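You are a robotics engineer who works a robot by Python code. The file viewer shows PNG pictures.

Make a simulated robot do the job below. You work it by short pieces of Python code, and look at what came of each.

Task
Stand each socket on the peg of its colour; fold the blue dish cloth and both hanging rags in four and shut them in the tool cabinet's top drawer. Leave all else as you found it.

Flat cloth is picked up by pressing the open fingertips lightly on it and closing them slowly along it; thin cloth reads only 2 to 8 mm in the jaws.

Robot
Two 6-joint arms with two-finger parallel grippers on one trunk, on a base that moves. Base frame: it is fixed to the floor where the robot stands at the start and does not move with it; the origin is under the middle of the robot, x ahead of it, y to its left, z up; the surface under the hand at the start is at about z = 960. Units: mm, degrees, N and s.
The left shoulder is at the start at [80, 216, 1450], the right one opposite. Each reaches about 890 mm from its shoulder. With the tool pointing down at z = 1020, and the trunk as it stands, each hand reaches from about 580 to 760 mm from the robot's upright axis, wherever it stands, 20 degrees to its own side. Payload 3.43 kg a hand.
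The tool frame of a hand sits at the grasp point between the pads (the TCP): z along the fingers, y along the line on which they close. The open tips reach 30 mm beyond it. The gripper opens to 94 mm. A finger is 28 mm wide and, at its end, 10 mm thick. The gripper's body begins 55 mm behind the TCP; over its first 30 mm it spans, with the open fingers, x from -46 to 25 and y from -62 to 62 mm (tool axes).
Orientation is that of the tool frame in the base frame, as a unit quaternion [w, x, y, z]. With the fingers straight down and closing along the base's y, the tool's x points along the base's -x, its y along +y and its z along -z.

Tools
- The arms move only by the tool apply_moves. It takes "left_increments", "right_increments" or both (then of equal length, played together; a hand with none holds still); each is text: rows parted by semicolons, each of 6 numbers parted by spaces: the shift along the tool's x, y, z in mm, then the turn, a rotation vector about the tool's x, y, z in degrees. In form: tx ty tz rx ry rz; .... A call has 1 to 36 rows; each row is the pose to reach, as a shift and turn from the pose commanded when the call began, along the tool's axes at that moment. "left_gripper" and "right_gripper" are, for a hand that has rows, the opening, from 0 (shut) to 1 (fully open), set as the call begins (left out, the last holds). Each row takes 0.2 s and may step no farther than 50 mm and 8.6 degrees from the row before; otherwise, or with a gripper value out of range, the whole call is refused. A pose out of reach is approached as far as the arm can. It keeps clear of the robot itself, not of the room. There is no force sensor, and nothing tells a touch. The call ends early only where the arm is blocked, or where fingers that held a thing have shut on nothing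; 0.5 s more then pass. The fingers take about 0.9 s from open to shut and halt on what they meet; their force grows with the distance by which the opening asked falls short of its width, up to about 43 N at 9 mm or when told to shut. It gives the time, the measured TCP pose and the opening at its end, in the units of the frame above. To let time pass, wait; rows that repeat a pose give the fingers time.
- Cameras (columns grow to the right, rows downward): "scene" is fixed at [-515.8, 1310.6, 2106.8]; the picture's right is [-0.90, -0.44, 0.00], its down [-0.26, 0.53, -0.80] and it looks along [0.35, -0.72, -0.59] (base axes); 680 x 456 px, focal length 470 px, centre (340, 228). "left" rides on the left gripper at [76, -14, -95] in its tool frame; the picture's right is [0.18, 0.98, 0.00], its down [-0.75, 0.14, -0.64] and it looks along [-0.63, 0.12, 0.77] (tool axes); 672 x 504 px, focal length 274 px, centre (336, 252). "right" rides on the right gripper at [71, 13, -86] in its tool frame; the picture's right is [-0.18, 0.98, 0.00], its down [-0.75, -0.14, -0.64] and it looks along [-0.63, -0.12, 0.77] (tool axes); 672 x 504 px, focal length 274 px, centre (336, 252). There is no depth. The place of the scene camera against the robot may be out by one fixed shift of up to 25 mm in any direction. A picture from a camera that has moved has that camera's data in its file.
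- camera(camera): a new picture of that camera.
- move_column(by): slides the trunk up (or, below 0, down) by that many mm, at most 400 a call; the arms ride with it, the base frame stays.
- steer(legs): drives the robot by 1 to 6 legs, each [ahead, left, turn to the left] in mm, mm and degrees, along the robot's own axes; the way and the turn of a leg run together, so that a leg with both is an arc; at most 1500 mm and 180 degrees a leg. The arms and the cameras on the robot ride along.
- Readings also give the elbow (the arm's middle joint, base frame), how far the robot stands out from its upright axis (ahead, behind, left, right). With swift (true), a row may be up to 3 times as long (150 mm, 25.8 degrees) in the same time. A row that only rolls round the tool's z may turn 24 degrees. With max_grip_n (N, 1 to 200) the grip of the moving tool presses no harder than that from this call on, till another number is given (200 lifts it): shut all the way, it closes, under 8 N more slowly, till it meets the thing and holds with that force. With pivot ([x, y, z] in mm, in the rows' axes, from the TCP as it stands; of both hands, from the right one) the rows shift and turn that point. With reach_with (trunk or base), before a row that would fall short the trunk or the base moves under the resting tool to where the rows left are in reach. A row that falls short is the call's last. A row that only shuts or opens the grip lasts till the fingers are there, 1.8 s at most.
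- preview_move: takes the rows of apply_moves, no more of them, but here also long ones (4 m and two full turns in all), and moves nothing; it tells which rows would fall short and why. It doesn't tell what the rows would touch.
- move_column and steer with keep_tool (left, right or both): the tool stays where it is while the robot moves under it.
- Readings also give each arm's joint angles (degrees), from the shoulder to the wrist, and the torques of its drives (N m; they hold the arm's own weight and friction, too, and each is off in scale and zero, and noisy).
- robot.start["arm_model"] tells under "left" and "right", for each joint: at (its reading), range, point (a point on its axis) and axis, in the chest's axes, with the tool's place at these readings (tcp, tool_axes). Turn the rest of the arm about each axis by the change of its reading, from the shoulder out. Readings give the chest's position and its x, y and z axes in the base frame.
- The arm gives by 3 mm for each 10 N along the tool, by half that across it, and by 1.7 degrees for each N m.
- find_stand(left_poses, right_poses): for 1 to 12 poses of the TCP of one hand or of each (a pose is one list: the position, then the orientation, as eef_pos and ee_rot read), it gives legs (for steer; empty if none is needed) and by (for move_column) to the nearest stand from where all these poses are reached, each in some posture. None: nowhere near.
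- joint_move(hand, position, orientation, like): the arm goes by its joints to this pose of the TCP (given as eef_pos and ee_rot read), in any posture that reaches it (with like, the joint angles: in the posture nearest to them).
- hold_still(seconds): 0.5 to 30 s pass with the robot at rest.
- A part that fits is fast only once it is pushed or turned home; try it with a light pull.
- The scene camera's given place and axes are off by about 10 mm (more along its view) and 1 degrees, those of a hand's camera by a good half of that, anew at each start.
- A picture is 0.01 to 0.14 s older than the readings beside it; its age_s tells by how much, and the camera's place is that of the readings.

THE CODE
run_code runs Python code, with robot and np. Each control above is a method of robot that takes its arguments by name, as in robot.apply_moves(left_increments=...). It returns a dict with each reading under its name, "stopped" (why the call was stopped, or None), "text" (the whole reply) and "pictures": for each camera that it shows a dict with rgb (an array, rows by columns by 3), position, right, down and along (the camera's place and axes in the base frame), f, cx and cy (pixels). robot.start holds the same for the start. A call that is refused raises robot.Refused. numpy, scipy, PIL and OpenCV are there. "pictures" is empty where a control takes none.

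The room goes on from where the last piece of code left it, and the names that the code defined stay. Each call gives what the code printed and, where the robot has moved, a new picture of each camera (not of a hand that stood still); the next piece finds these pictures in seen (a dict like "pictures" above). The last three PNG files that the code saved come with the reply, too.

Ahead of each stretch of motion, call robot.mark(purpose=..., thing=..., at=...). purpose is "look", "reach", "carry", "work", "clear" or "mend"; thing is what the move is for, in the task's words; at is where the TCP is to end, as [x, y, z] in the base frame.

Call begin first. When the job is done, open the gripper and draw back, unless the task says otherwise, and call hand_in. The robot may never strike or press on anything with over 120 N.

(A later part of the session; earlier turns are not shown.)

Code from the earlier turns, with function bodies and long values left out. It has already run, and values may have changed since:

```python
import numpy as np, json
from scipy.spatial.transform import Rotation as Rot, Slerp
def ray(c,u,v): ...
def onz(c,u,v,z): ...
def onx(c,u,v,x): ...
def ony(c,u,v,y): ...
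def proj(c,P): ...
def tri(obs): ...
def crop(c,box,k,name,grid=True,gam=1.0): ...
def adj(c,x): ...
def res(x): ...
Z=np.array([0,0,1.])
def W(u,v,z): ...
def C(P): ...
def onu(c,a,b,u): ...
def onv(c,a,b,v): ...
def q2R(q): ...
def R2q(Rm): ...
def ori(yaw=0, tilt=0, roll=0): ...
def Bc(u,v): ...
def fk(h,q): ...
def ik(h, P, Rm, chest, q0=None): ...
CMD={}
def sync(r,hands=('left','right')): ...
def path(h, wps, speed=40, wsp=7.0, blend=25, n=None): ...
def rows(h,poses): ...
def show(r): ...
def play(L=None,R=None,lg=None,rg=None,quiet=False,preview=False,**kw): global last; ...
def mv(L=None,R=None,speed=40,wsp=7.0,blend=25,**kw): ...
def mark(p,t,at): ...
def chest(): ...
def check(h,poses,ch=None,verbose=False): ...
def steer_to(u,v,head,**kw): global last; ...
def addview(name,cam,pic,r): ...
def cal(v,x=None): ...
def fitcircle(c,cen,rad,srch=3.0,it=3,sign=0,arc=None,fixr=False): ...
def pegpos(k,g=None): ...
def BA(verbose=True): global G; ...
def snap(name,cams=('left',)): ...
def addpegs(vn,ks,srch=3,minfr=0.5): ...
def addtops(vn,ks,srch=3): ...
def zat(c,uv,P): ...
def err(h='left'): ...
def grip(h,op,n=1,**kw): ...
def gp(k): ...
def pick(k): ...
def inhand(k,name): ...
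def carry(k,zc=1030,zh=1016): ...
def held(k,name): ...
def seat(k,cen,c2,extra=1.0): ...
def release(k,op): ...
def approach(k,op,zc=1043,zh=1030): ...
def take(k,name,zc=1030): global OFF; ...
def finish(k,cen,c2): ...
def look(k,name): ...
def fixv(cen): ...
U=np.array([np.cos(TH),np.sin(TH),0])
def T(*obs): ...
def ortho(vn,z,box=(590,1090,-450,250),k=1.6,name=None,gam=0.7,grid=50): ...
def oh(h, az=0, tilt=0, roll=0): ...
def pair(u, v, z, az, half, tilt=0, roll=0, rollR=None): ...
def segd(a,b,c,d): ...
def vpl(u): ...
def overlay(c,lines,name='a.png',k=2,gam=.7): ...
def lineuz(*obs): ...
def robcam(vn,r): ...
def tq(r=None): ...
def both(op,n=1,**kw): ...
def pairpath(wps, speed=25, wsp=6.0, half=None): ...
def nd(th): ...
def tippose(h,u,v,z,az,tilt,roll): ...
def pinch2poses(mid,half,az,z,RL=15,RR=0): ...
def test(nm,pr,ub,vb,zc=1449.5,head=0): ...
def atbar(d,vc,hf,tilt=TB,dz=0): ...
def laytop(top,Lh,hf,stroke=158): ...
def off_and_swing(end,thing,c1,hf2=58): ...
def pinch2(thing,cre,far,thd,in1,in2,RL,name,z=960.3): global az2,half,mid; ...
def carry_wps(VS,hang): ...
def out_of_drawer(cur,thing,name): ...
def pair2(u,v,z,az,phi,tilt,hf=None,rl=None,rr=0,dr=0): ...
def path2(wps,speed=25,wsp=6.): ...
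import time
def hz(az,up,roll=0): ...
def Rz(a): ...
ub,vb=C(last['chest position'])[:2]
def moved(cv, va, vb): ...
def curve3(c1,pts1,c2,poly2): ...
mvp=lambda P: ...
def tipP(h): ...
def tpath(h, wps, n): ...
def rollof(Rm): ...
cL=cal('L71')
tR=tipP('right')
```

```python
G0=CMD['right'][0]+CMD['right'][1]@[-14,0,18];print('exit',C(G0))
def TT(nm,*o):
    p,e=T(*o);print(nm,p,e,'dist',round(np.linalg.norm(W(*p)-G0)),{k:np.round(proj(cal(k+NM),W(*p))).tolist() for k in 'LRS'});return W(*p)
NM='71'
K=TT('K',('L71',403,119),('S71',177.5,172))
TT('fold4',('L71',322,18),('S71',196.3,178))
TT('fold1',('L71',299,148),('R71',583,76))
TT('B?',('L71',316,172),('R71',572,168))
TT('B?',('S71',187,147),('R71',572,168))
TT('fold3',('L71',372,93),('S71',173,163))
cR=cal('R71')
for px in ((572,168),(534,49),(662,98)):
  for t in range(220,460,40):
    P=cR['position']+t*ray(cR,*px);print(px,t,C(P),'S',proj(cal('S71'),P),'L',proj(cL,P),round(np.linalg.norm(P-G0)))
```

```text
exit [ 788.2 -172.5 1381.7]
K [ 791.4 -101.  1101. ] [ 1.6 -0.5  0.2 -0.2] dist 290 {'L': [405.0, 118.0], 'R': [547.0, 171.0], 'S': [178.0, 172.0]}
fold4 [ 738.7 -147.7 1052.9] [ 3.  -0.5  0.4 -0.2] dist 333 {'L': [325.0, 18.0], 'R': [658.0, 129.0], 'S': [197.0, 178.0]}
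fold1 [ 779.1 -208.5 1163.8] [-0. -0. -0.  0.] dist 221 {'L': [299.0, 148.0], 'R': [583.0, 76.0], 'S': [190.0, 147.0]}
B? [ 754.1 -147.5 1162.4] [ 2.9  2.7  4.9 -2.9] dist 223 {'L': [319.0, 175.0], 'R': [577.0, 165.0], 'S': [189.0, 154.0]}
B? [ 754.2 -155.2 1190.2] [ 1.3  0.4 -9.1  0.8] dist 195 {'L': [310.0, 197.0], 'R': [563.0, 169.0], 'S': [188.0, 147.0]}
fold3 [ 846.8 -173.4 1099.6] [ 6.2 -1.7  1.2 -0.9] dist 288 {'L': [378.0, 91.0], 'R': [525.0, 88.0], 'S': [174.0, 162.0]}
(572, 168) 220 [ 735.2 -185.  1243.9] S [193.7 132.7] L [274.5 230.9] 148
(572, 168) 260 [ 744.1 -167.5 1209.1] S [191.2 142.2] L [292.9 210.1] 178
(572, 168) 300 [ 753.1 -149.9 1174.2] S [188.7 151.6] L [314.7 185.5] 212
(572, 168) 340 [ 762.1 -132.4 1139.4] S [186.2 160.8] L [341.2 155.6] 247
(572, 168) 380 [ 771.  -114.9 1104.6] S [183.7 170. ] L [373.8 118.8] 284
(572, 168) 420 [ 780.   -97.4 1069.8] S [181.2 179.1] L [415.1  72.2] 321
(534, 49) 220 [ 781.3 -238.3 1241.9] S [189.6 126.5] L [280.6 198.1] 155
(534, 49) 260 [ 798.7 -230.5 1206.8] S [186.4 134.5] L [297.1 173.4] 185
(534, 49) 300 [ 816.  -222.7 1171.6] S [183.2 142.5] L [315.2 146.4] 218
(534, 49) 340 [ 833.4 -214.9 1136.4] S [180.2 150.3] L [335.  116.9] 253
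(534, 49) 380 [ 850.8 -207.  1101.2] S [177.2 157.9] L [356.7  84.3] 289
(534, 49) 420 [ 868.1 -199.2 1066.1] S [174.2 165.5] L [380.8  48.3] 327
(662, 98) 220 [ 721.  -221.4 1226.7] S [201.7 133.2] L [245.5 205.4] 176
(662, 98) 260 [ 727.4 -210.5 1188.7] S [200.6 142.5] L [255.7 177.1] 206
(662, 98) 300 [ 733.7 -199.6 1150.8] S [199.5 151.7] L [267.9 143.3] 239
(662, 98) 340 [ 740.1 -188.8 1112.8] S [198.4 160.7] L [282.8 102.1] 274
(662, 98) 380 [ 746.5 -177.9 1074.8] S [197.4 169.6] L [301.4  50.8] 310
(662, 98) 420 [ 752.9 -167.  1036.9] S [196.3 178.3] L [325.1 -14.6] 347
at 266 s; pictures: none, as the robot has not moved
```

```python
pc,Rc=CMD['left'];cS=cal('S71')
print('low');lo=curve3(cL,[(403,119),(388,106),(372,95),(358,79),(345,59),(332,38)],cS,[(176,171),(177.5,172),(180,173.2),(186,174.8),(196,178.3)])
print('up');upe=curve3(cL,[(395,131),(385,148),(374,170),(360,203),(345,235)],cS,[(177.5,172),(176.3,168),(175.8,160),(174.5,150),(173.5,135),(172.5,115)])
for rot,azl in ((50,-62),(60,-62),(60,-55)):
    Q=Rz(rot);pr=(G0+Q@(CMD['right'][0]-G0),Q@CMD['right'][1]);K2=G0+Q@(K-G0);Rl=hz(azl,0)
    test(str(rot),{'left':(K2-Rl@[4,0,0],Rl),'right':pr},ub,vb)
    print([np.round(Rl.T@Q@(p-lo[0])).tolist() for p in lo[1:4]+upe[:3]])
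```

```text
low
(403, 119) [179. 173.] 0.0 [ 782.3  -96.8 1099.6] tool [ 35.4  40.8 120.6]
(388, 106) [184. 174.] 0.0 [ 767.3 -102.8 1092.1] tool [ 42.9  25.9 114.5]
(372, 95) [188. 176.] 0.0 [ 750.8 -106.4 1086.1] tool [ 48.9  11.5 105.6]
(358, 79) [191. 177.] 0.1 [ 740.3 -112.3 1078.6] tool [ 56.4  -0.1 102.6]
(345, 59) [194. 178.] 0.1 [ 734.8 -121.  1070. ] tool [ 65.  -10.2 105. ]
(332, 38) [196. 178.] 1.0 [ 731.6 -131.  1061.4] tool [ 73.6 -19.4 110. ]
up
(395, 131) [176. 167.] 0.1 [ 800.6 -111.5 1114.7] tool [ 20.3  43.7 143.9]
(385, 148) [176. 163.] 0.1 [ 801.4 -117.1 1131.5] tool [  3.5  40.4 148.5]
(374, 170) [176. 158.] 0.1 [ 800.9 -121.5 1154.4] tool [-19.4  37.  151.3]
(360, 203) [174. 148.] 0.0 [ 800.2 -126.8 1193.7] tool [-58.7  32.9 154.6]
(345, 235) [174. 138.] 0.1 [ 796.7 -132.8 1239.1] tool [-104.1   26.2  156.5]
50 | l e0 q[-8, 9, 89, 84, -54, -80] | r e0 q[2, 49, 104, 49, -108, -114] | arms 354 rods 182 wrists [[639, 57, 1105], [702, -337, 1506]]
[[8.0, -12.0, 11.0], [14.0, -26.0, 21.0], [21.0, -33.0, 30.0], [-15.0, 22.0, 7.0], [-32.0, 25.0, 12.0], [-55.0, 26.0, 16.0]]
60 | l e0 q[-10, 8, 90, 84, -53, -80] | r e0 q[4, 52, 97, 57, -110, -122] | arms 350 rods 177 wrists [[632, 47, 1105], [732, -349, 1506]]
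[[8.0, -10.0, 13.0], [14.0, -22.0, 25.0], [21.0, -27.0, 35.0], [-15.0, 23.0, 3.0], [-32.0, 27.0, 7.0], [-55.0, 29.0, 11.0]]
60 | l e0 q[-12, 5, 94, 81, -44, -77] | r e0 q[4, 52, 97, 57, -110, -122] | arms 342 rods 167 wrists [[610, 34, 1105], [732, -349, 1506]]
[[8.0, -11.0, 12.0], [14.0, -25.0, 22.0], [21.0, -32.0, 32.0], [-15.0, 23.0, 6.0], [-32.0, 26.0, 10.0], [-55.0, 27.0, 15.0]]
at 266 s; pictures: none, as the robot has not moved
```

```python
rot=62;Q=Rz(rot);p0,R0=CMD['right'];K=W(789,-101,1101)
N=9;Rp=[]
for k in range(1,N+1):
    s=k/N;s=0.7*s+0.3*(3*s*s-2*s**3);Rp.append((G0+Rz(rot*s)@(p0-G0),Rz(rot*s)@R0))
K2=G0+Q@(K-G0);Rl=hz(-85,-12);g=K2-Rl@[8,0,2];pre=g-Rl[:,2]*80;print(C(K2),C(pre+30*Rl[:,2]))
Lp=tpath('left',[(pre+30*Rl[:,2],Rl)],N)
check('left',Lp+[(g,Rl)]);check('right',Rp)
r=play(Lp,Rp,preview=True);assert 'every row' in r['text']
mark('mend','red rag',g);play(Lp,Rp)
time.sleep(1.5)
NM='72';snap(NM,('left','right','scene'))
crop(cal('L72'),(240,20,440,310),4,'a.png',gam=0.55)
crop(cal('R72'),(420,0,672,260),4,'b.png',gam=0.6)
crop(cal('S72'),(160,135,220,195),15,'c.png',gam=0.6)
print({k:np.round(proj(cal(k+NM),K2)).tolist() for k in 'LRS'})
```

```text
[ 725.4 -138.2 1101. ] [ 721.1  -89.2 1119.6]
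left n 10 worst 0.0 min [ -6.4  -6.    0.   80.9  75.6 -91.2 -76.1] max [  3.6  20.7   0.  112.2  78.  -53.  -68.9]
right n 9 worst 0.0 min [ -12.8   42.8    0.    95.6    0.6 -110.6 -123.1] max [   4.    52.3    0.   122.1   58.3 -107.6  -90.2]
every row is in reach
l uvz [ 718.   -60.8 1126.3] err [-0.5 -0.8  0.4] [0.2 0.2 0.4] open 43.4 q [2.8, 19.3, 0.0, 86.2, 77.6, -90.9, -74.1]
r uvz [ 794.8 -191.8 1391.4] err [-1.4 -0.5 -0.4] [ 0.3 -0.1 -0.4] open 5.3 q [4.1, 51.8, 0.0, 96.3, 58.3, -110.3, -122.6]
t 267.9 stopped None chest [ 149.4 -100.2 1449.6] 12.9
{'L': [342.0, 165.0], 'R': [549.0, 171.0], 'S': [197.0, 169.0]}
at 271 s; pictures: scene, right, left, a.png, b.png, c.png
```

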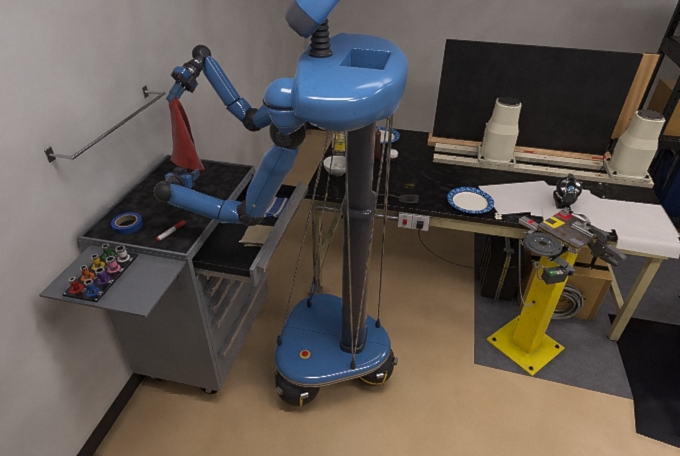

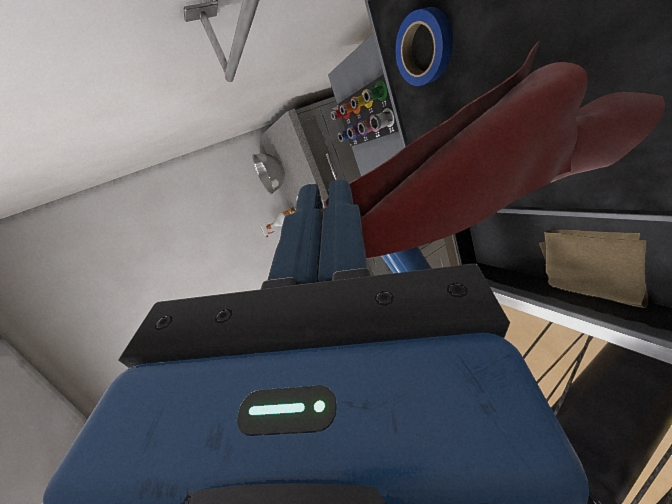

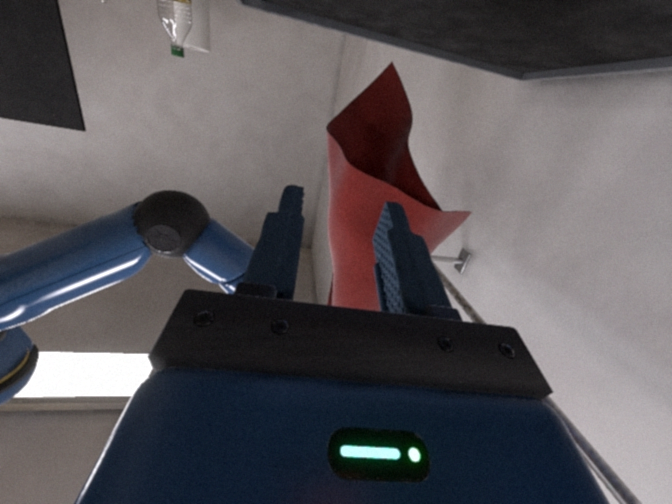

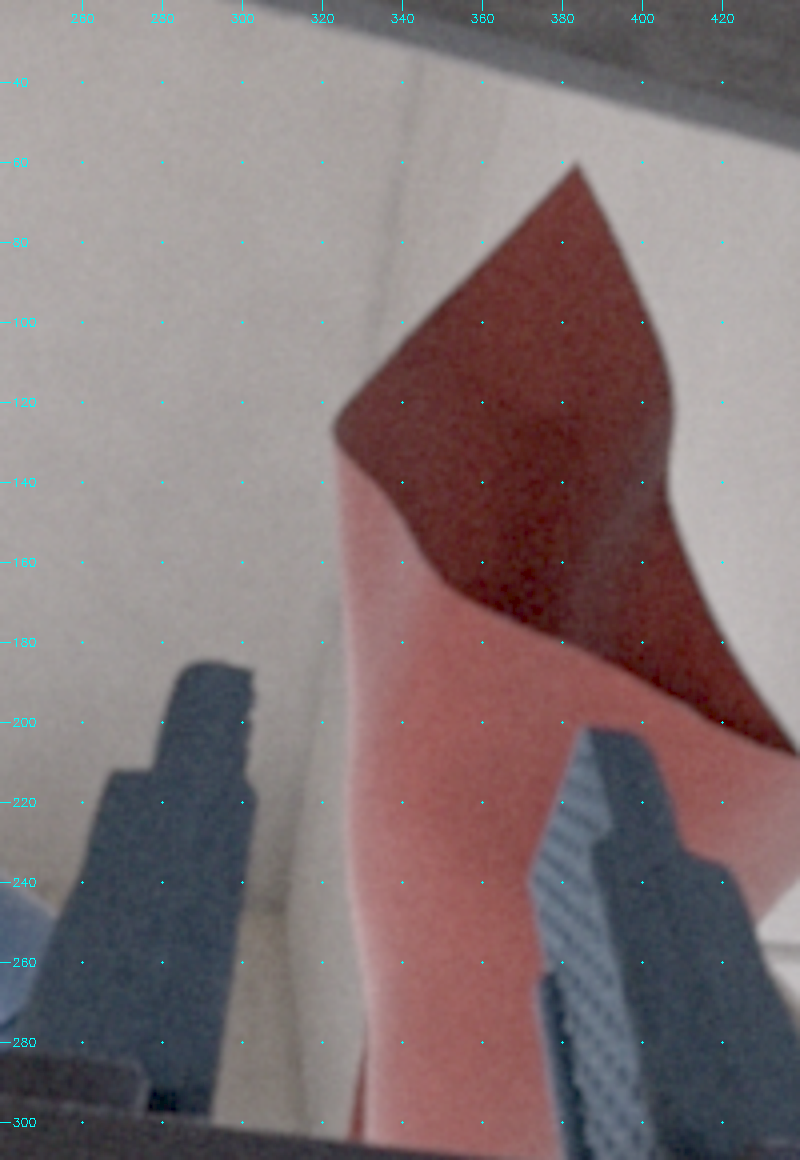

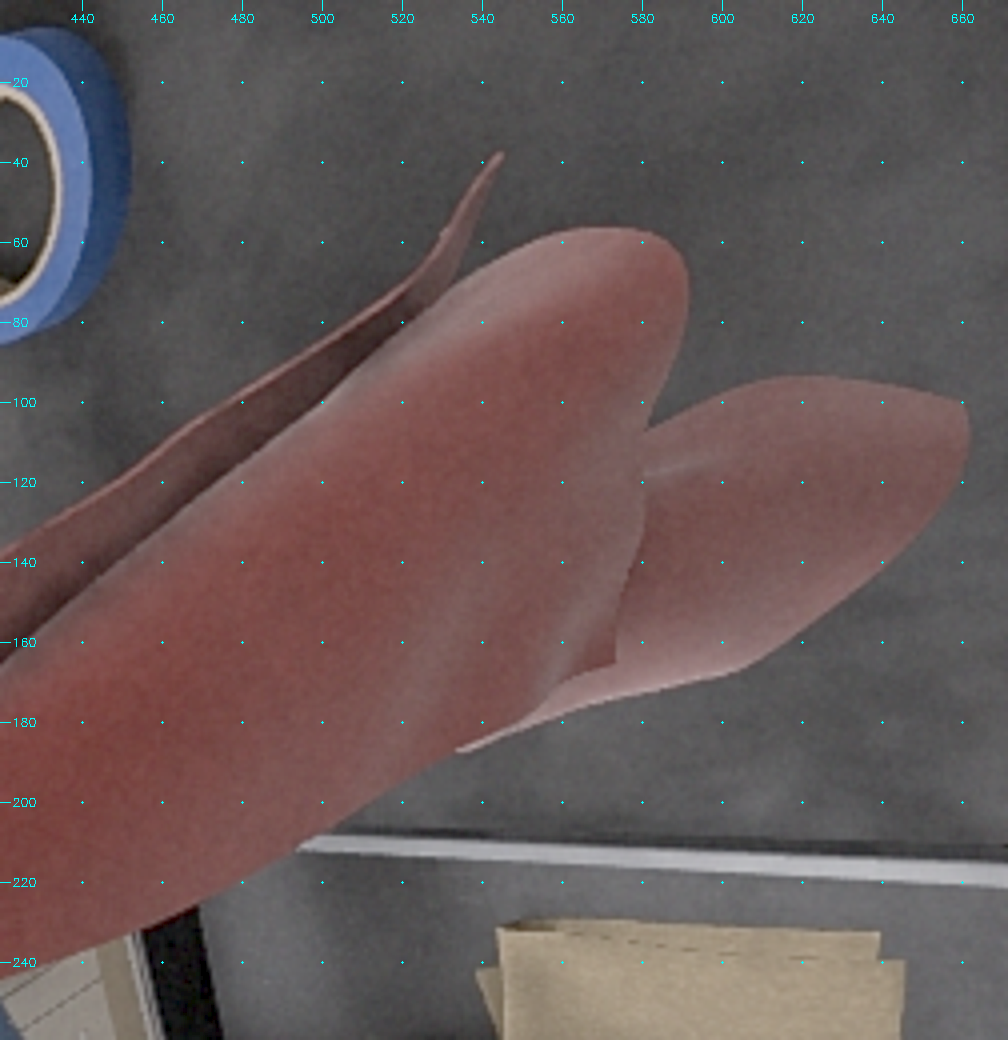

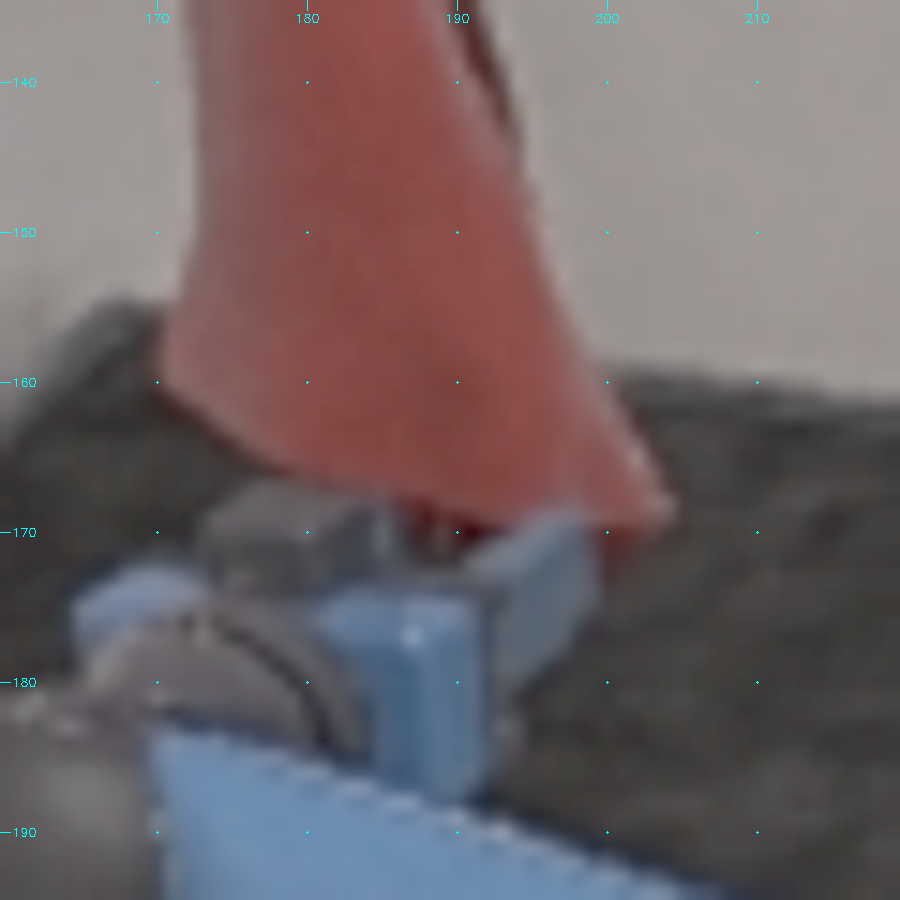

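```python
crop(cal('L72'),(380,170,500,290),8,'a.png',gam=0.55)
K=TT('K',('L72',470,211),('R72',544,38))
TT('K',('L72',470,211),('S72',170,160))
TT('bottom',('L72',383.5,60),('R72',661,100))
TT('fold4',('L72',323,128),('S72',204.5,168.5))
pc,Rc=CMD['left'];cL=cal('L72');cS=cal('S72');cR=cal('R72')
print('low');lo=curve3(cL,[(470,211),(455,211),(440,209),(420,200),(390,184),(352,166)],cS,[(169,158),(170,160),(174,163.5),(180,166.3),(187,168.3),(192,169.7),(200,170),(204.5,168.5)])
```

```text
K [ 850.5 -156.  1125.5] [1.3 1.  1.6 0.7] dist 264 {'L': [471.0, 212.0], 'R': [546.0, 39.0], 'S': [170.0, 159.0]}
K [ 845.9 -149.2 1123.1] [ 2.1  0.5  0.4 -0.1] dist 266 {'L': [472.0, 212.0], 'R': [539.0, 48.0], 'S': [170.0, 160.0]}
bottom [ 758.8 -199.1 1027.3] [5.5 0.4 1.3 4.4] dist 357 {'L': [389.0, 60.0], 'R': [662.0, 104.0], 'S': [199.0, 176.0]}
fold4 [ 713.6 -180.7 1083.1] [0.1 0.1 0.  0. ] dist 308 {'L': [323.0, 128.0], 'R': [608.0, 173.0], 'S': [205.0, 169.0]}
low
(470, 211) [171. 161.] 0.0 [ 839.5 -143.6 1121.5] tool [-15.2 113.2  92.7]
(455, 211) [175. 164.] 0.2 [ 816.2 -129.3 1119.3] tool [-9.7 91.2 77.2]
(440, 209) [178. 165.] 0.1 [ 800.3 -124.1 1117.9] tool [-7.  75.9 71. ]
(420, 200) [182. 167.] 0.3 [ 782.4 -123.3 1113.4] tool [-2.  58.1 69.7]
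(390, 184) [188. 168.] 0.2 [ 759.3 -127.3 1106.5] tool [ 4.3 34.7 73.1]
(352, 166) [195. 170.] 0.2 [ 731.9 -134.7 1100. ] tool [ 9.6  6.8 79.3]
at 271 s; pictures: a.png
```

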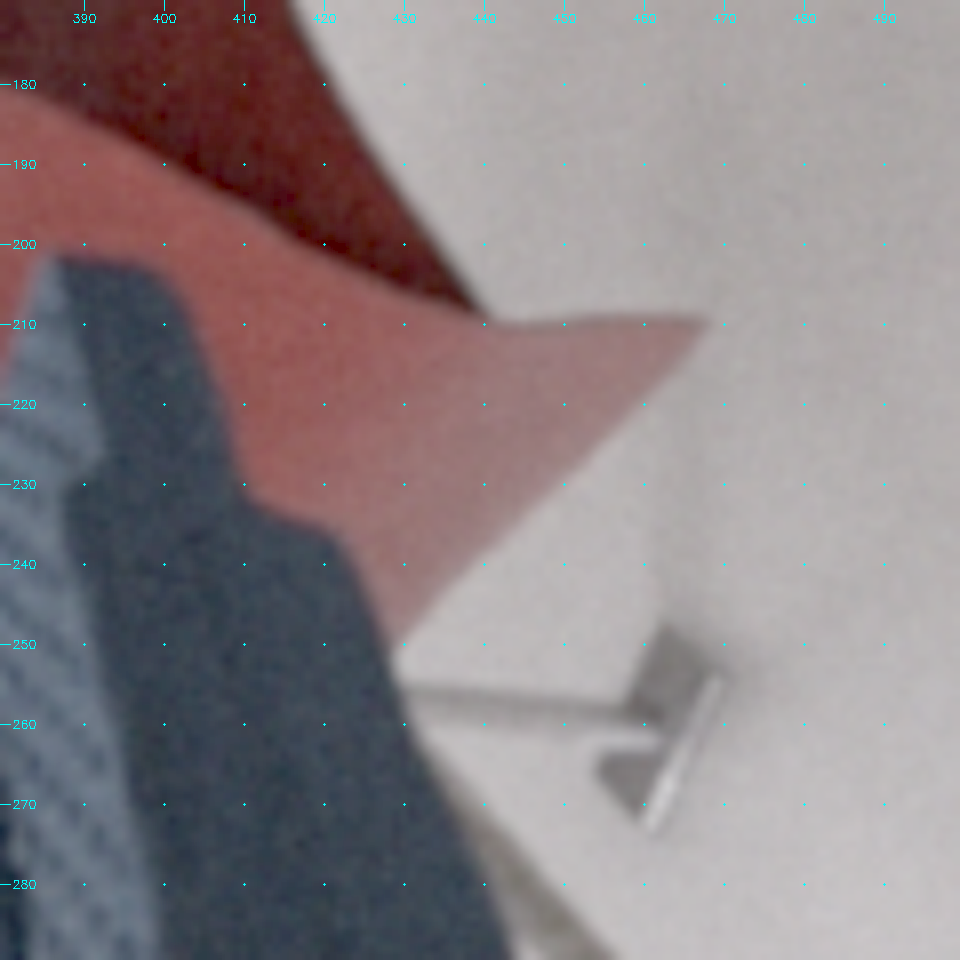

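```python
K=W(848,-154,1125);p0,R0=CMD['right']
print(rollof(R0))
dG=Z*52-U*25
R1=hz(70,-28,-90);G1=G0+dG;pr=(G1-R1@[-14,0,18],R1)
K2=K+dG;Rl=hz(-50,27,0);g=K2-Rl@[7,2,24];pre=g-Rl[:,2]*80+Rl[:,0]*8;print(C(K2),C(g),C(pre+30*Rl[:,2]))
for P in lo: print(np.round(Rl.T@(P+dG-g)))
N=8
Lp=tpath('left',[(pre+30*Rl[:,2],Rl)],N);Rp=path('right',[pr],n=4)
check('left',Lp[-1:]+[(g,Rl)],verbose=True);check('left',Lp);check('right',Rp)
print('cam',[C(p+r_@[82,-18,-102]).tolist() for p,r_ in Lp[-1:]])
test('g',{'left':(g,Rl),'right':pr},ub,vb)
r=play(Lp,Rp,preview=True)
```

```text
(np.float64(69.99999999999999), np.float64(-34.000000000000014), np.float64(-89.99999999999999))
[ 823. -154. 1177.] [ 805.7 -136.5 1172.3] [ 779.4 -105.1 1142.5]
[ 4.  2. 10.]
[ -6.  -6. -14.]
[-11. -15. -27.]
[-12. -29. -40.]
[-12. -49. -53.]
[-11. -74. -67.]
[ 762.2  -84.6 1128.9] [  -8.3   11.3    0.    73.4  130.8  -51.7 -122.2] 0.0 elbow [ 335.2  100.1 1101.8] wrist [ 644.9   55.4 1035.8]
[ 805.7 -136.5 1172.3] [ -13.7   19.5    0.    69.7  131.3  -44.6 -122.5] 0.0 elbow [ 380.3   78.5 1120.6] wrist [ 688.4    3.5 1079.3]
left n 2 worst 0.0 min [ -13.7   11.3    0.    69.7  130.8  -51.7 -122.5] max [  -8.3   19.5    0.    73.4  131.3  -44.6 -122.2]
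left n 8 worst 0.0 min [  -8.3   10.7    0.    73.4   81.5  -85.4 -122.2] max [  2.9  17.5   0.   85.7 130.8 -51.7 -77.3]
right n 4 worst 0.0 min [   4.4   52.6    0.    97.    60.  -110.4 -121.3] max [   5.6   53.9    0.   101.2   65.  -109.4 -115.7]
cam [[713.9181684908833, -55.11581194946222, 1009.524415546019]]
g | l e0 q[-14, 19, 70, 131, -45, -122] | r e0 q[5, 54, 101, 65, -109, -116] | arms 368 rods 210 wrists [[688, 4, 1079], [709, -362, 1538]]
every row is in reach
at 271 s; pictures: scene
```

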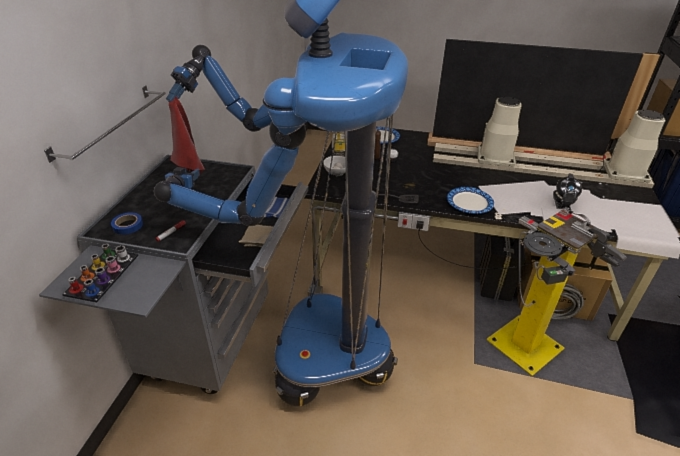

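```python
dG=Z*62-U*25
R1=hz(70,-27,-90);G1=G0+dG;pr=(G1-R1@[-14,0,18],R1)
K2=K+dG;Rl=hz(-50,26,0);g=K2-Rl@[6,2,24];pre=g-Rl[:,2]*70+Rl[:,0]*8
Lp=tpath('left',[(pre+30*Rl[:,2],Rl)],8);Rp=path('right',[pr],n=4)
check('left',Lp[-1:],verbose=True);check('right',Rp)
r=play(Lp,Rp,preview=True);assert 'every row' in r['text']
mark('mend','red rag',g);play(Lp,Rp,lg=38)
time.sleep(1.5)
G0=G1;NM='73';snap(NM,('left','right','scene'))
crop(cal('L73'),(240,100,440,310),5,'a.png',gam=0.55)
crop(cal('R73'),(460,0,672,200),5,'b.png',gam=0.6)
crop(cal('S73'),(155,120,215,180),15,'c.png',gam=0.6)
print({k:np.round(proj(cal(k+NM),K2)).tolist() for k in 'LRS'})
```

```text
[ 767.7  -91.2 1144. ] [  -8.9   11.6    0.    76.3  128.   -48.6 -118.8] 0.0 elbow [ 337.1   98.6 1102.4] wrist [ 649.4   50.  1054.1]
left n 1 worst 0.0 min [  -8.9   11.6    0.    76.3  128.   -48.6 -118.8] max [  -8.9   11.6    0.    76.3  128.   -48.6 -118.8]
right n 4 worst 0.0 min [   4.4   52.8    0.    97.    60.3 -110.3 -121.1] max [   5.8   54.7    0.   101.    65.9 -108.9 -114.9]
every row is in reach
l uvz [ 767.9  -92.6 1144.8] err [ 0.2 -1.3  0.8] [0.2 0.1 0. ] open 38.4 q [-9.1, 11.4, 0.0, 77.0, 127.6, -48.0, -118.5]
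r uvz [ 770.3 -192.5 1451.6] err [-0.6 -0.1 -0.3] [-0.1 -0.1 -0.2] open 5.3 q [5.7, 54.6, 0.0, 101.5, 65.7, -109.1, -114.6]
t 272.9 stopped None chest [ 149.9 -100.5 1449.6] 12.9
{'L': [343.0, 173.0], 'R': [585.0, 41.0], 'S': [173.0, 146.0]}
at 275 s; pictures: scene, right, left, a.png, b.png, c.png
```

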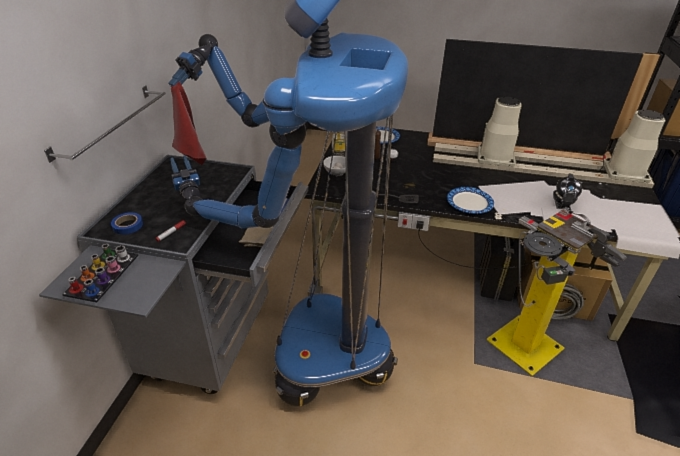

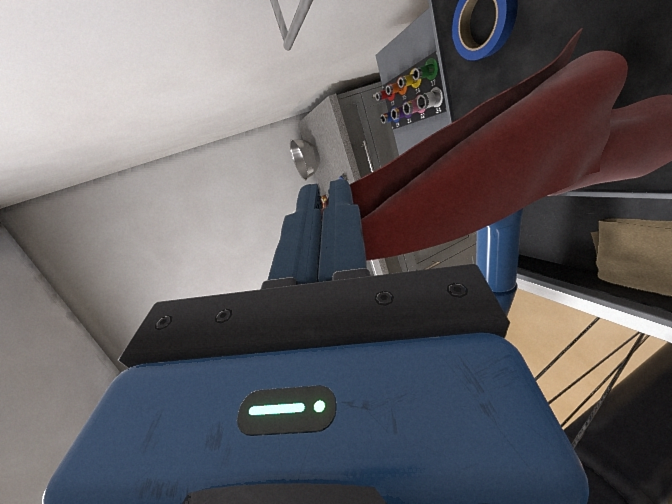

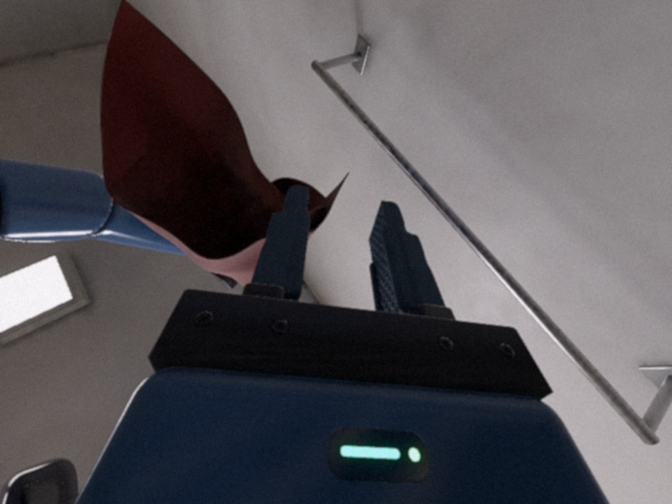

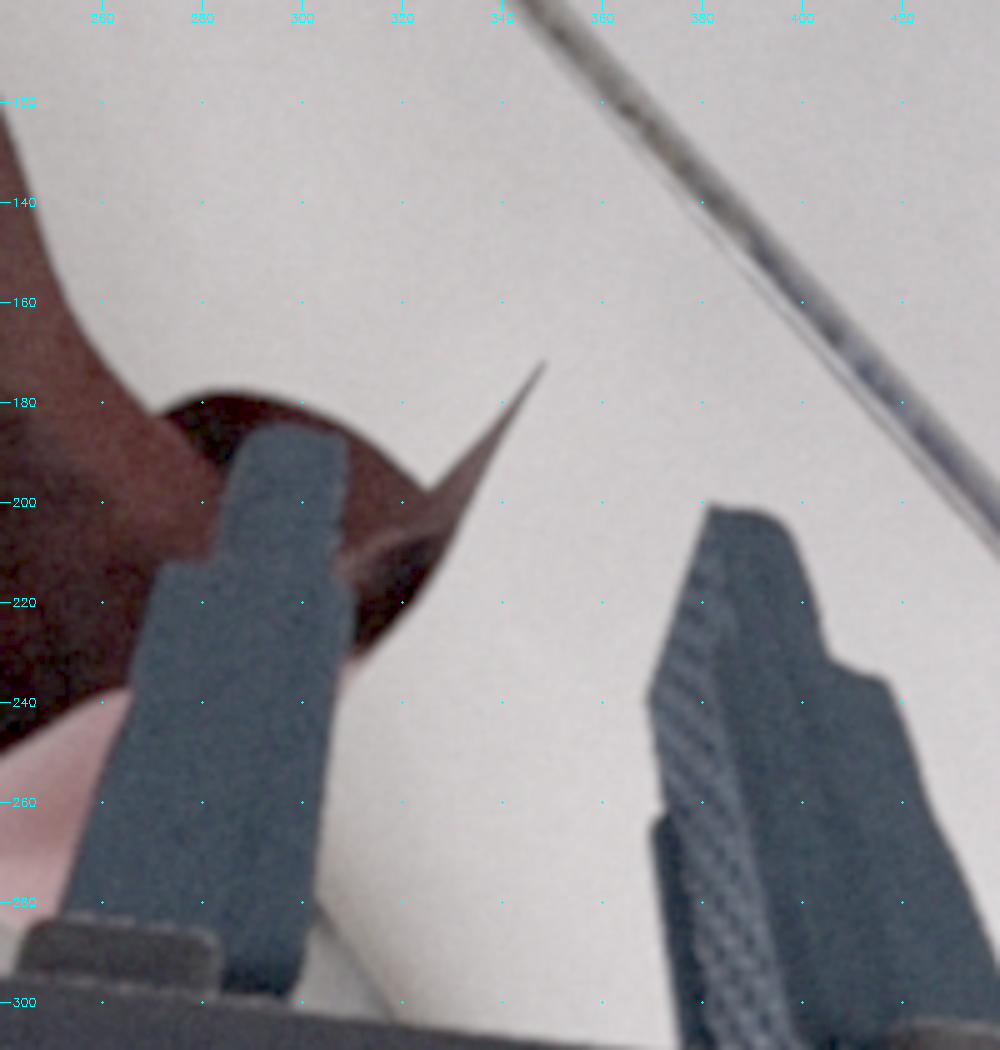

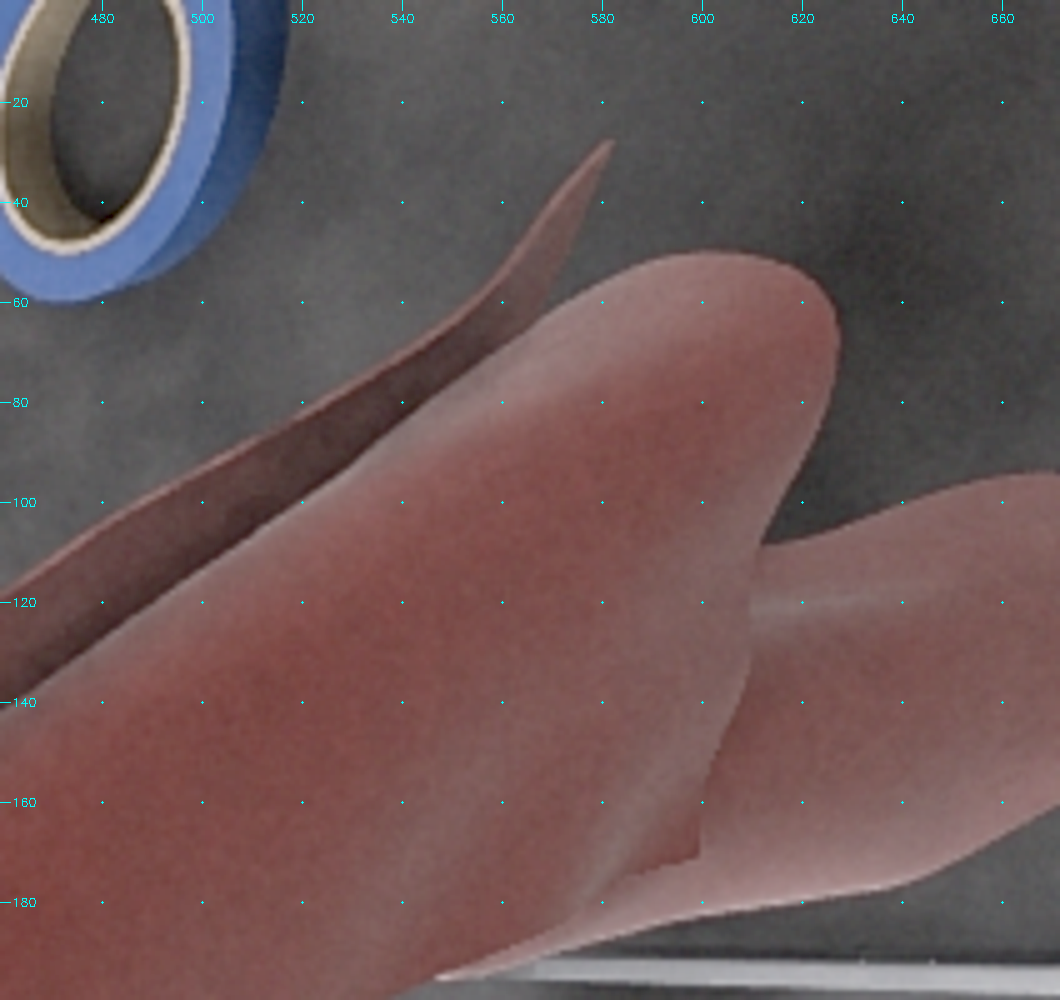

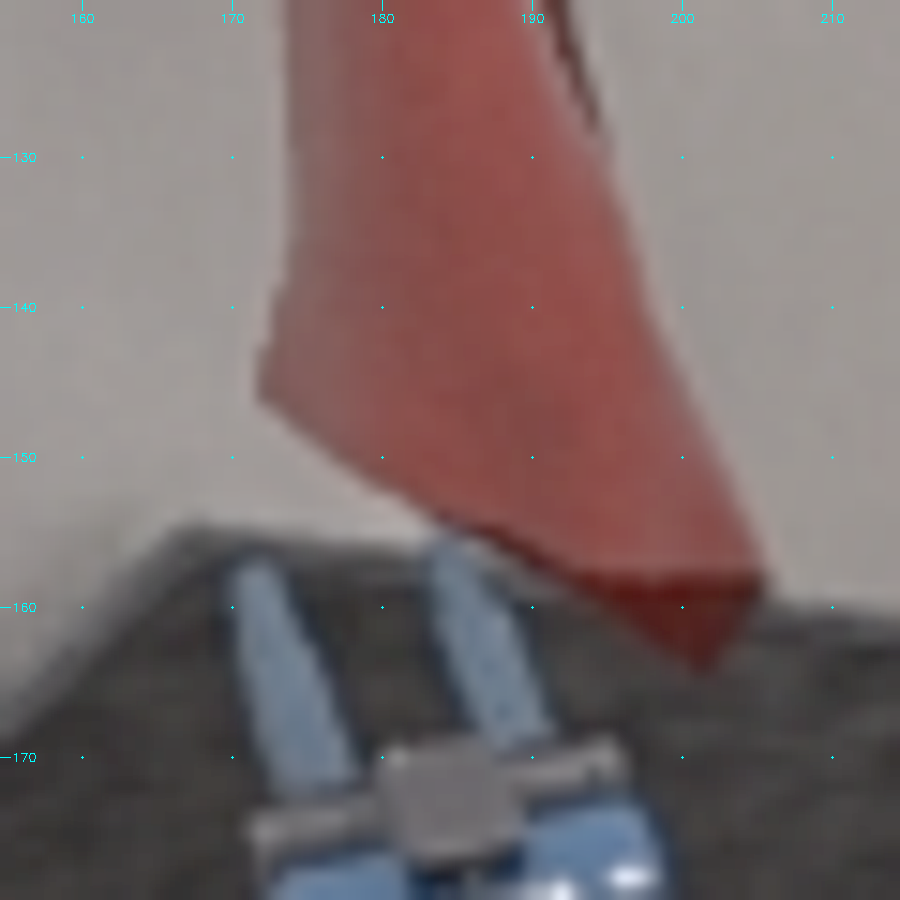

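```python
pc,Rc=CMD['left']
K=TT('K',('L73',348.5,171.5),('R73',582,27.5));print(Rc.T@(K-pc))
K_=TT('K',('L73',348.5,171.5),('S73',171.8,146));print(Rc.T@(K_-pc))
lo=curve3(cal('L73'),[(338,190),(329,209),(320,222),(311,232)],cal('S73'),[(171.8,146),(176,149.8),(181,153),(187,156),(194,158),(205,158)])
```

```text
K [ 832.5 -156.8 1194.5] [ 0.3  0.8  1.1 -0.4] dist 259 {'L': [349.0, 172.0], 'R': [583.0, 27.0], 'S': [171.0, 144.0]}
[ -5.1   7.5 104.7]
K [ 827.9 -153.7 1187.7] [-0.2  0.  -0.   0. ] dist 265 {'L': [348.0, 172.0], 'R': [584.0, 34.0], 'S': [172.0, 146.0]}
[-1.4  6.  97. ]
(338, 190) [175. 149.] 0.1 [ 809.  -141.9 1184.2] tool [-7.5 -0.9 76.4]
(329, 209) [177. 150.] 0.1 [ 794.  -131.8 1183.4] tool [-14.4  -5.9  60.4]
(320, 222) [179. 152.] 0.1 [ 782.6 -126.  1182.3] tool [-18.5 -11.   49.3]
(311, 232) [181. 153.] 0.1 [ 772.6 -122.1 1180. ] tool [-20.7 -16.1  39.8]
at 275 s; pictures: none, as the robot has not moved
```

```python
g=pc+Rc@[-11,1,76]
Lp=path('left',[(pc+Rc@[-1,1,48],Rc),(g,Rc)],speed=[26,14],blend=10)
mark('mend','red rag',g);play(Lp,quiet=True)
snap('74a',('left',))
grip('left',0,max_grip_n=200)
NM='74';snap(NM,('left','right','scene'))
crop(cal('L74a'),(260,150,420,310),6,'a.png',gam=0.55)
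crop(cal('L74'),(260,150,420,310),6,'b.png',gam=0.55)
crop(cal('R74'),(500,0,672,120),6,'c.png',gam=0.6)
```

```text
l uvz [ 808.8 -139.7 1187.5] err [-0.5 -0.5  0.3] [ 0.3  0.1 -0. ] open 6.0 q [-13.9, 19.4, 0.0, 73.4, 126.8, -41.6, -117.5]
r uvz [ 770.1 -192.2 1451.7] err [-0.7  0.2 -0.2] [-0.2 -0.  -0.2] open 5.3 q [5.7, 54.6, 0.0, 101.5, 65.7, -109.1, -114.6]
t 277.5 stopped None chest [ 149.8 -100.2 1449.6] 12.9
at 279 s; pictures: scene, left, a.png, b.png, c.png
```

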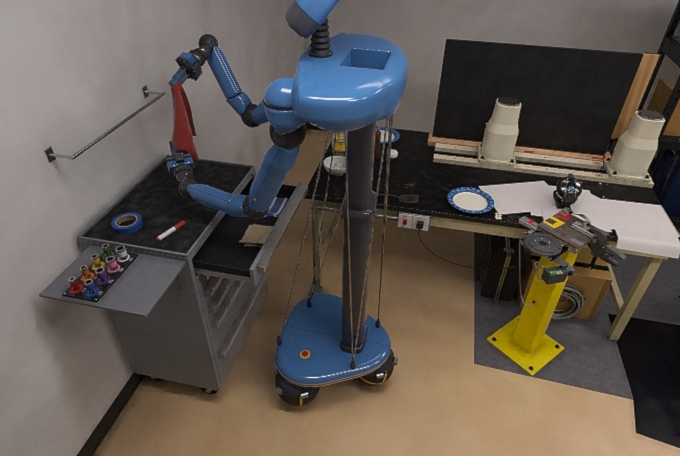

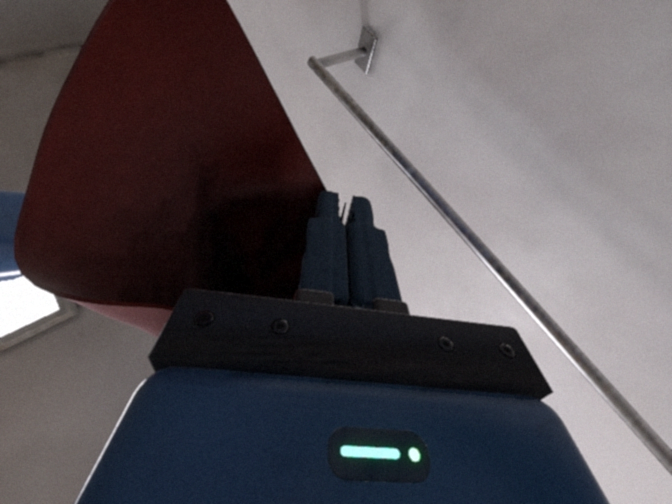

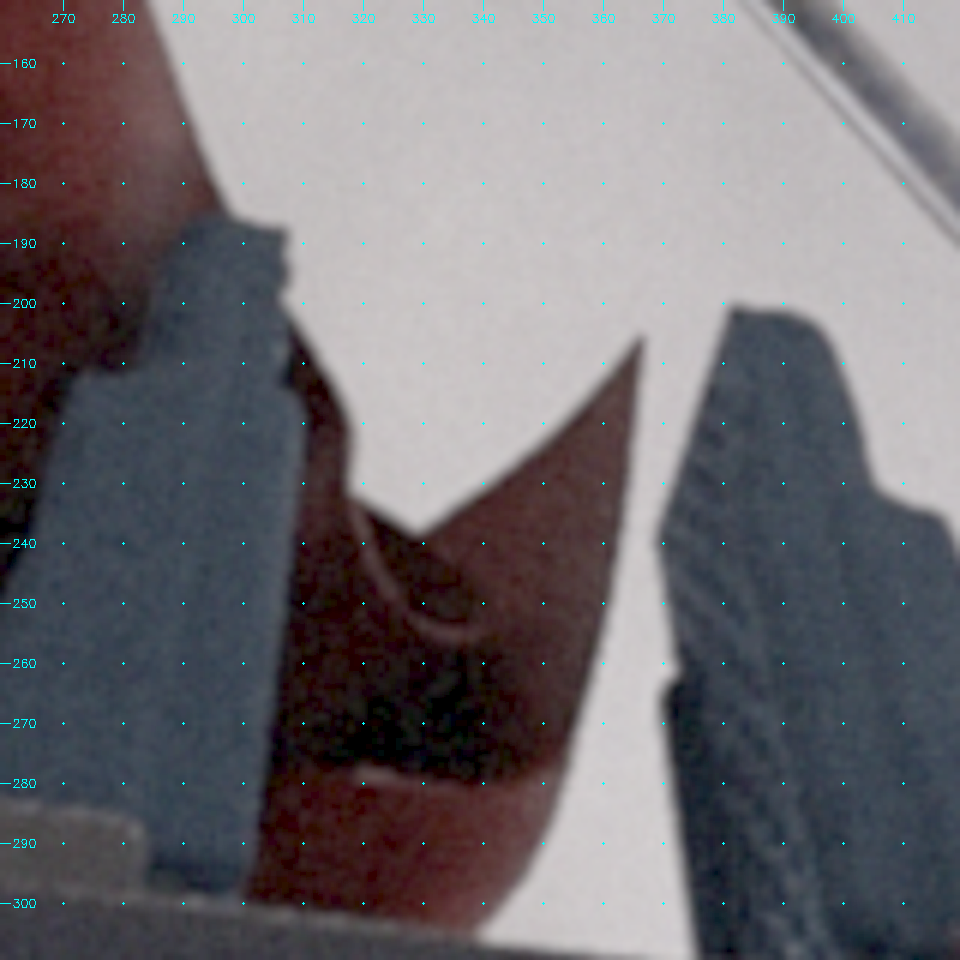

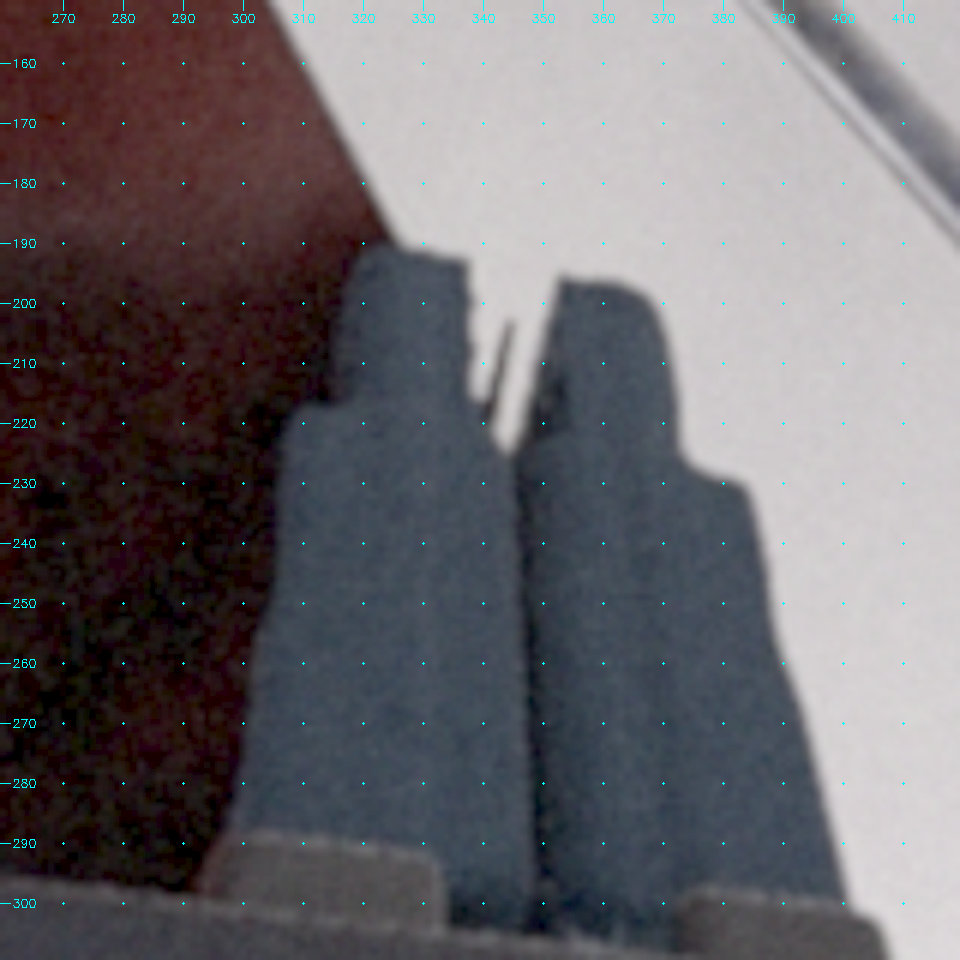

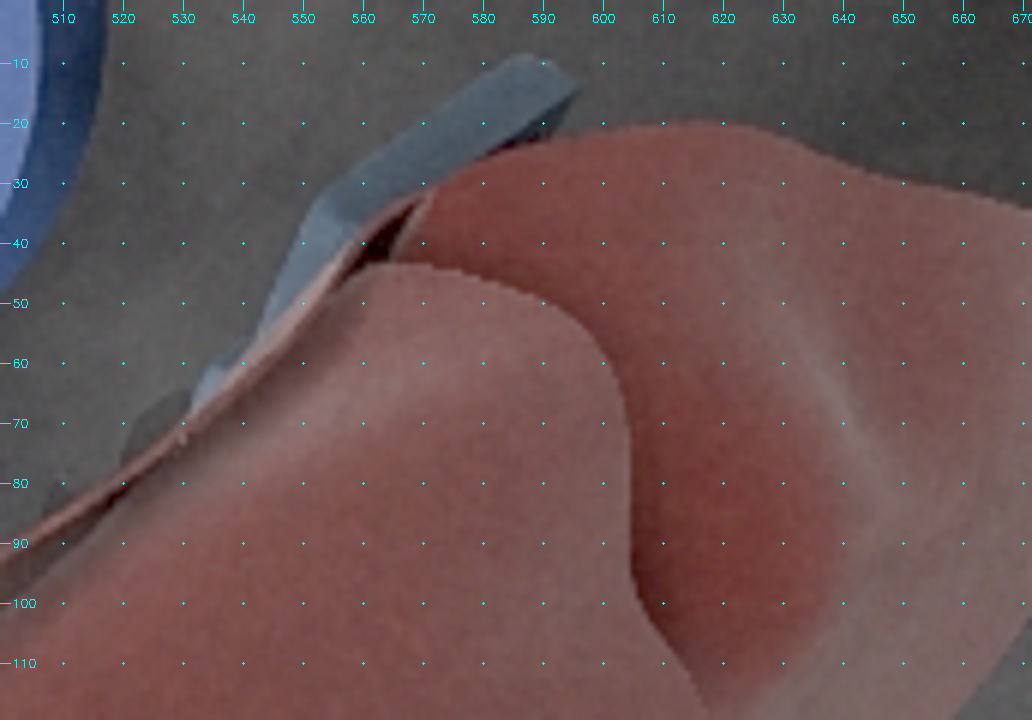

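```python
thd=25;n_,d_=nd(thd);c_=np.array([775,-175.]);e_=c_+63*n_
top=(*(e_+8*n_),1250,-thd,126,55,0,0);pt=pair(*top)
tl0,tr0=tipP('left'),tipP('right');tl1,tr1=[pt[h][0]+30*pt[h][1][:,2] for h in('left','right')]
print(C(tl0),C(tr0),np.linalg.norm(tl0-tr0),C(tl1),C(tr1))
N=17;Lp=[];Rp=[]
sl={h:Slerp([0,1],Rot.from_matrix([CMD[h][1],pt[h][1]])) for h in pt}
a0,a1=tl0-tr0,tl1-tr1;r0,r1=np.linalg.norm(a0),np.linalg.norm(a1);ax=np.cross(a0,a1);ang=np.arctan2(np.linalg.norm(ax),a0@a1);ax/=np.linalg.norm(ax)
for k in range(1,N+1):
    s=k/N;s=0.8*s+0.2*(3*s*s-2*s**3)
    a=Rot.from_rotvec(ax*ang*s).apply(a0/r0)*(r0+(r1-r0)*s-22*np.sin(np.pi*s))
    tl=tl0+(tl1-tl0)*s;tr=tl-a
    Rl_,Rr_=sl['left'](s).as_matrix(),sl['right'](s).as_matrix()
    Lp.append((tl-30*Rl_[:,2],Rl_));Rp.append((tr-30*Rr_[:,2],Rr_))
check('left',Lp);check('right',Rp)
for k in (3,7,11,16): test(str(k),{'left':Lp[k],'right':Rp[k]},ub,vb);print(C(Rp[k][0]),rollof(Rp[k][1]),rollof(Lp[k][1]))
r=play(Lp,Rp,preview=True)
```

```text
[ 826.6 -159.9 1200.3] [ 780.  -167.3 1438.3] 242.54942206199834 [ 892.6  -90.8 1250. ] [ 786.1 -319.2 1250. ]
left n 17 worst 0.0 min [ -14.4   19.6    0.    75.5    8.9  -80.3 -113.5] max [ -7.1  38.1   0.   97.3 119.  -41.4 -85.8]
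right n 17 worst 0.0 min [ -11.5   25.1    0.   105.2  -29.5 -111.2 -111.5] max [  8.3  53.1   0.  132.7  63.4 -97.3 -71.1]
3 | l e0 q[-9, 21, 83, 91, -44, -99] | r e0 q[8, 48, 117, 53, -110, -102] | arms 378 rods 225 wrists [[704, 41, 1167], [637, -375, 1531]]
[ 752.8 -237.  1432.9] (np.float64(50.112669162112546), np.float64(-28.533696335168184), np.float64(-88.66739563911496)) (np.float64(-53.51248985044159), np.float64(10.936662206918227), np.float64(17.91762347956769))
7 | l e0 q[-7, 25, 92, 58, -55, -87] | r e0 q[6, 40, 129, 30, -111, -94] | arms 352 rods 249 wrists [[713, 55, 1252], [586, -352, 1499]]
[ 743.4 -273.6 1394.8] (np.float64(26.616830688009173), np.float64(-30.693185680669934), np.float64(-87.9615280302081)) (np.float64(-51.585231097780536), np.float64(-6.871000641054538), np.float64(37.41688099946566))
11 | l e0 q[-9, 32, 97, 33, -69, -88] | r e0 q[-2, 31, 132, 0, -107, -88] | arms 310 rods 275 wrists [[716, 38, 1329], [573, -305, 1455]]
[ 745.4 -298.4 1343. ] (np.float64(2.202296293976045), np.float64(-32.94985829788708), np.float64(-88.33903525805877)) (np.float64(-43.0655564635643), np.float64(-23.105904705548944), np.float64(59.52415891209944))
16 | l e0 q[-14, 38, 97, 9, -80, -98] | r e0 q[-12, 25, 122, -30, -97, -71] | arms 249 rods 233 wrists [[718, -10, 1385], [612, -238, 1385]]
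[ 763.8 -308.8 1267.2] (np.float64(-24.999999999999996), np.float64(-34.99999999999999), np.float64(-89.99999999999999)) (np.float64(-24.99999999999996), np.float64(-35.000000000000014), np.float64(90.00000000000001))
every row is in reach
at 283 s; pictures: scene
```

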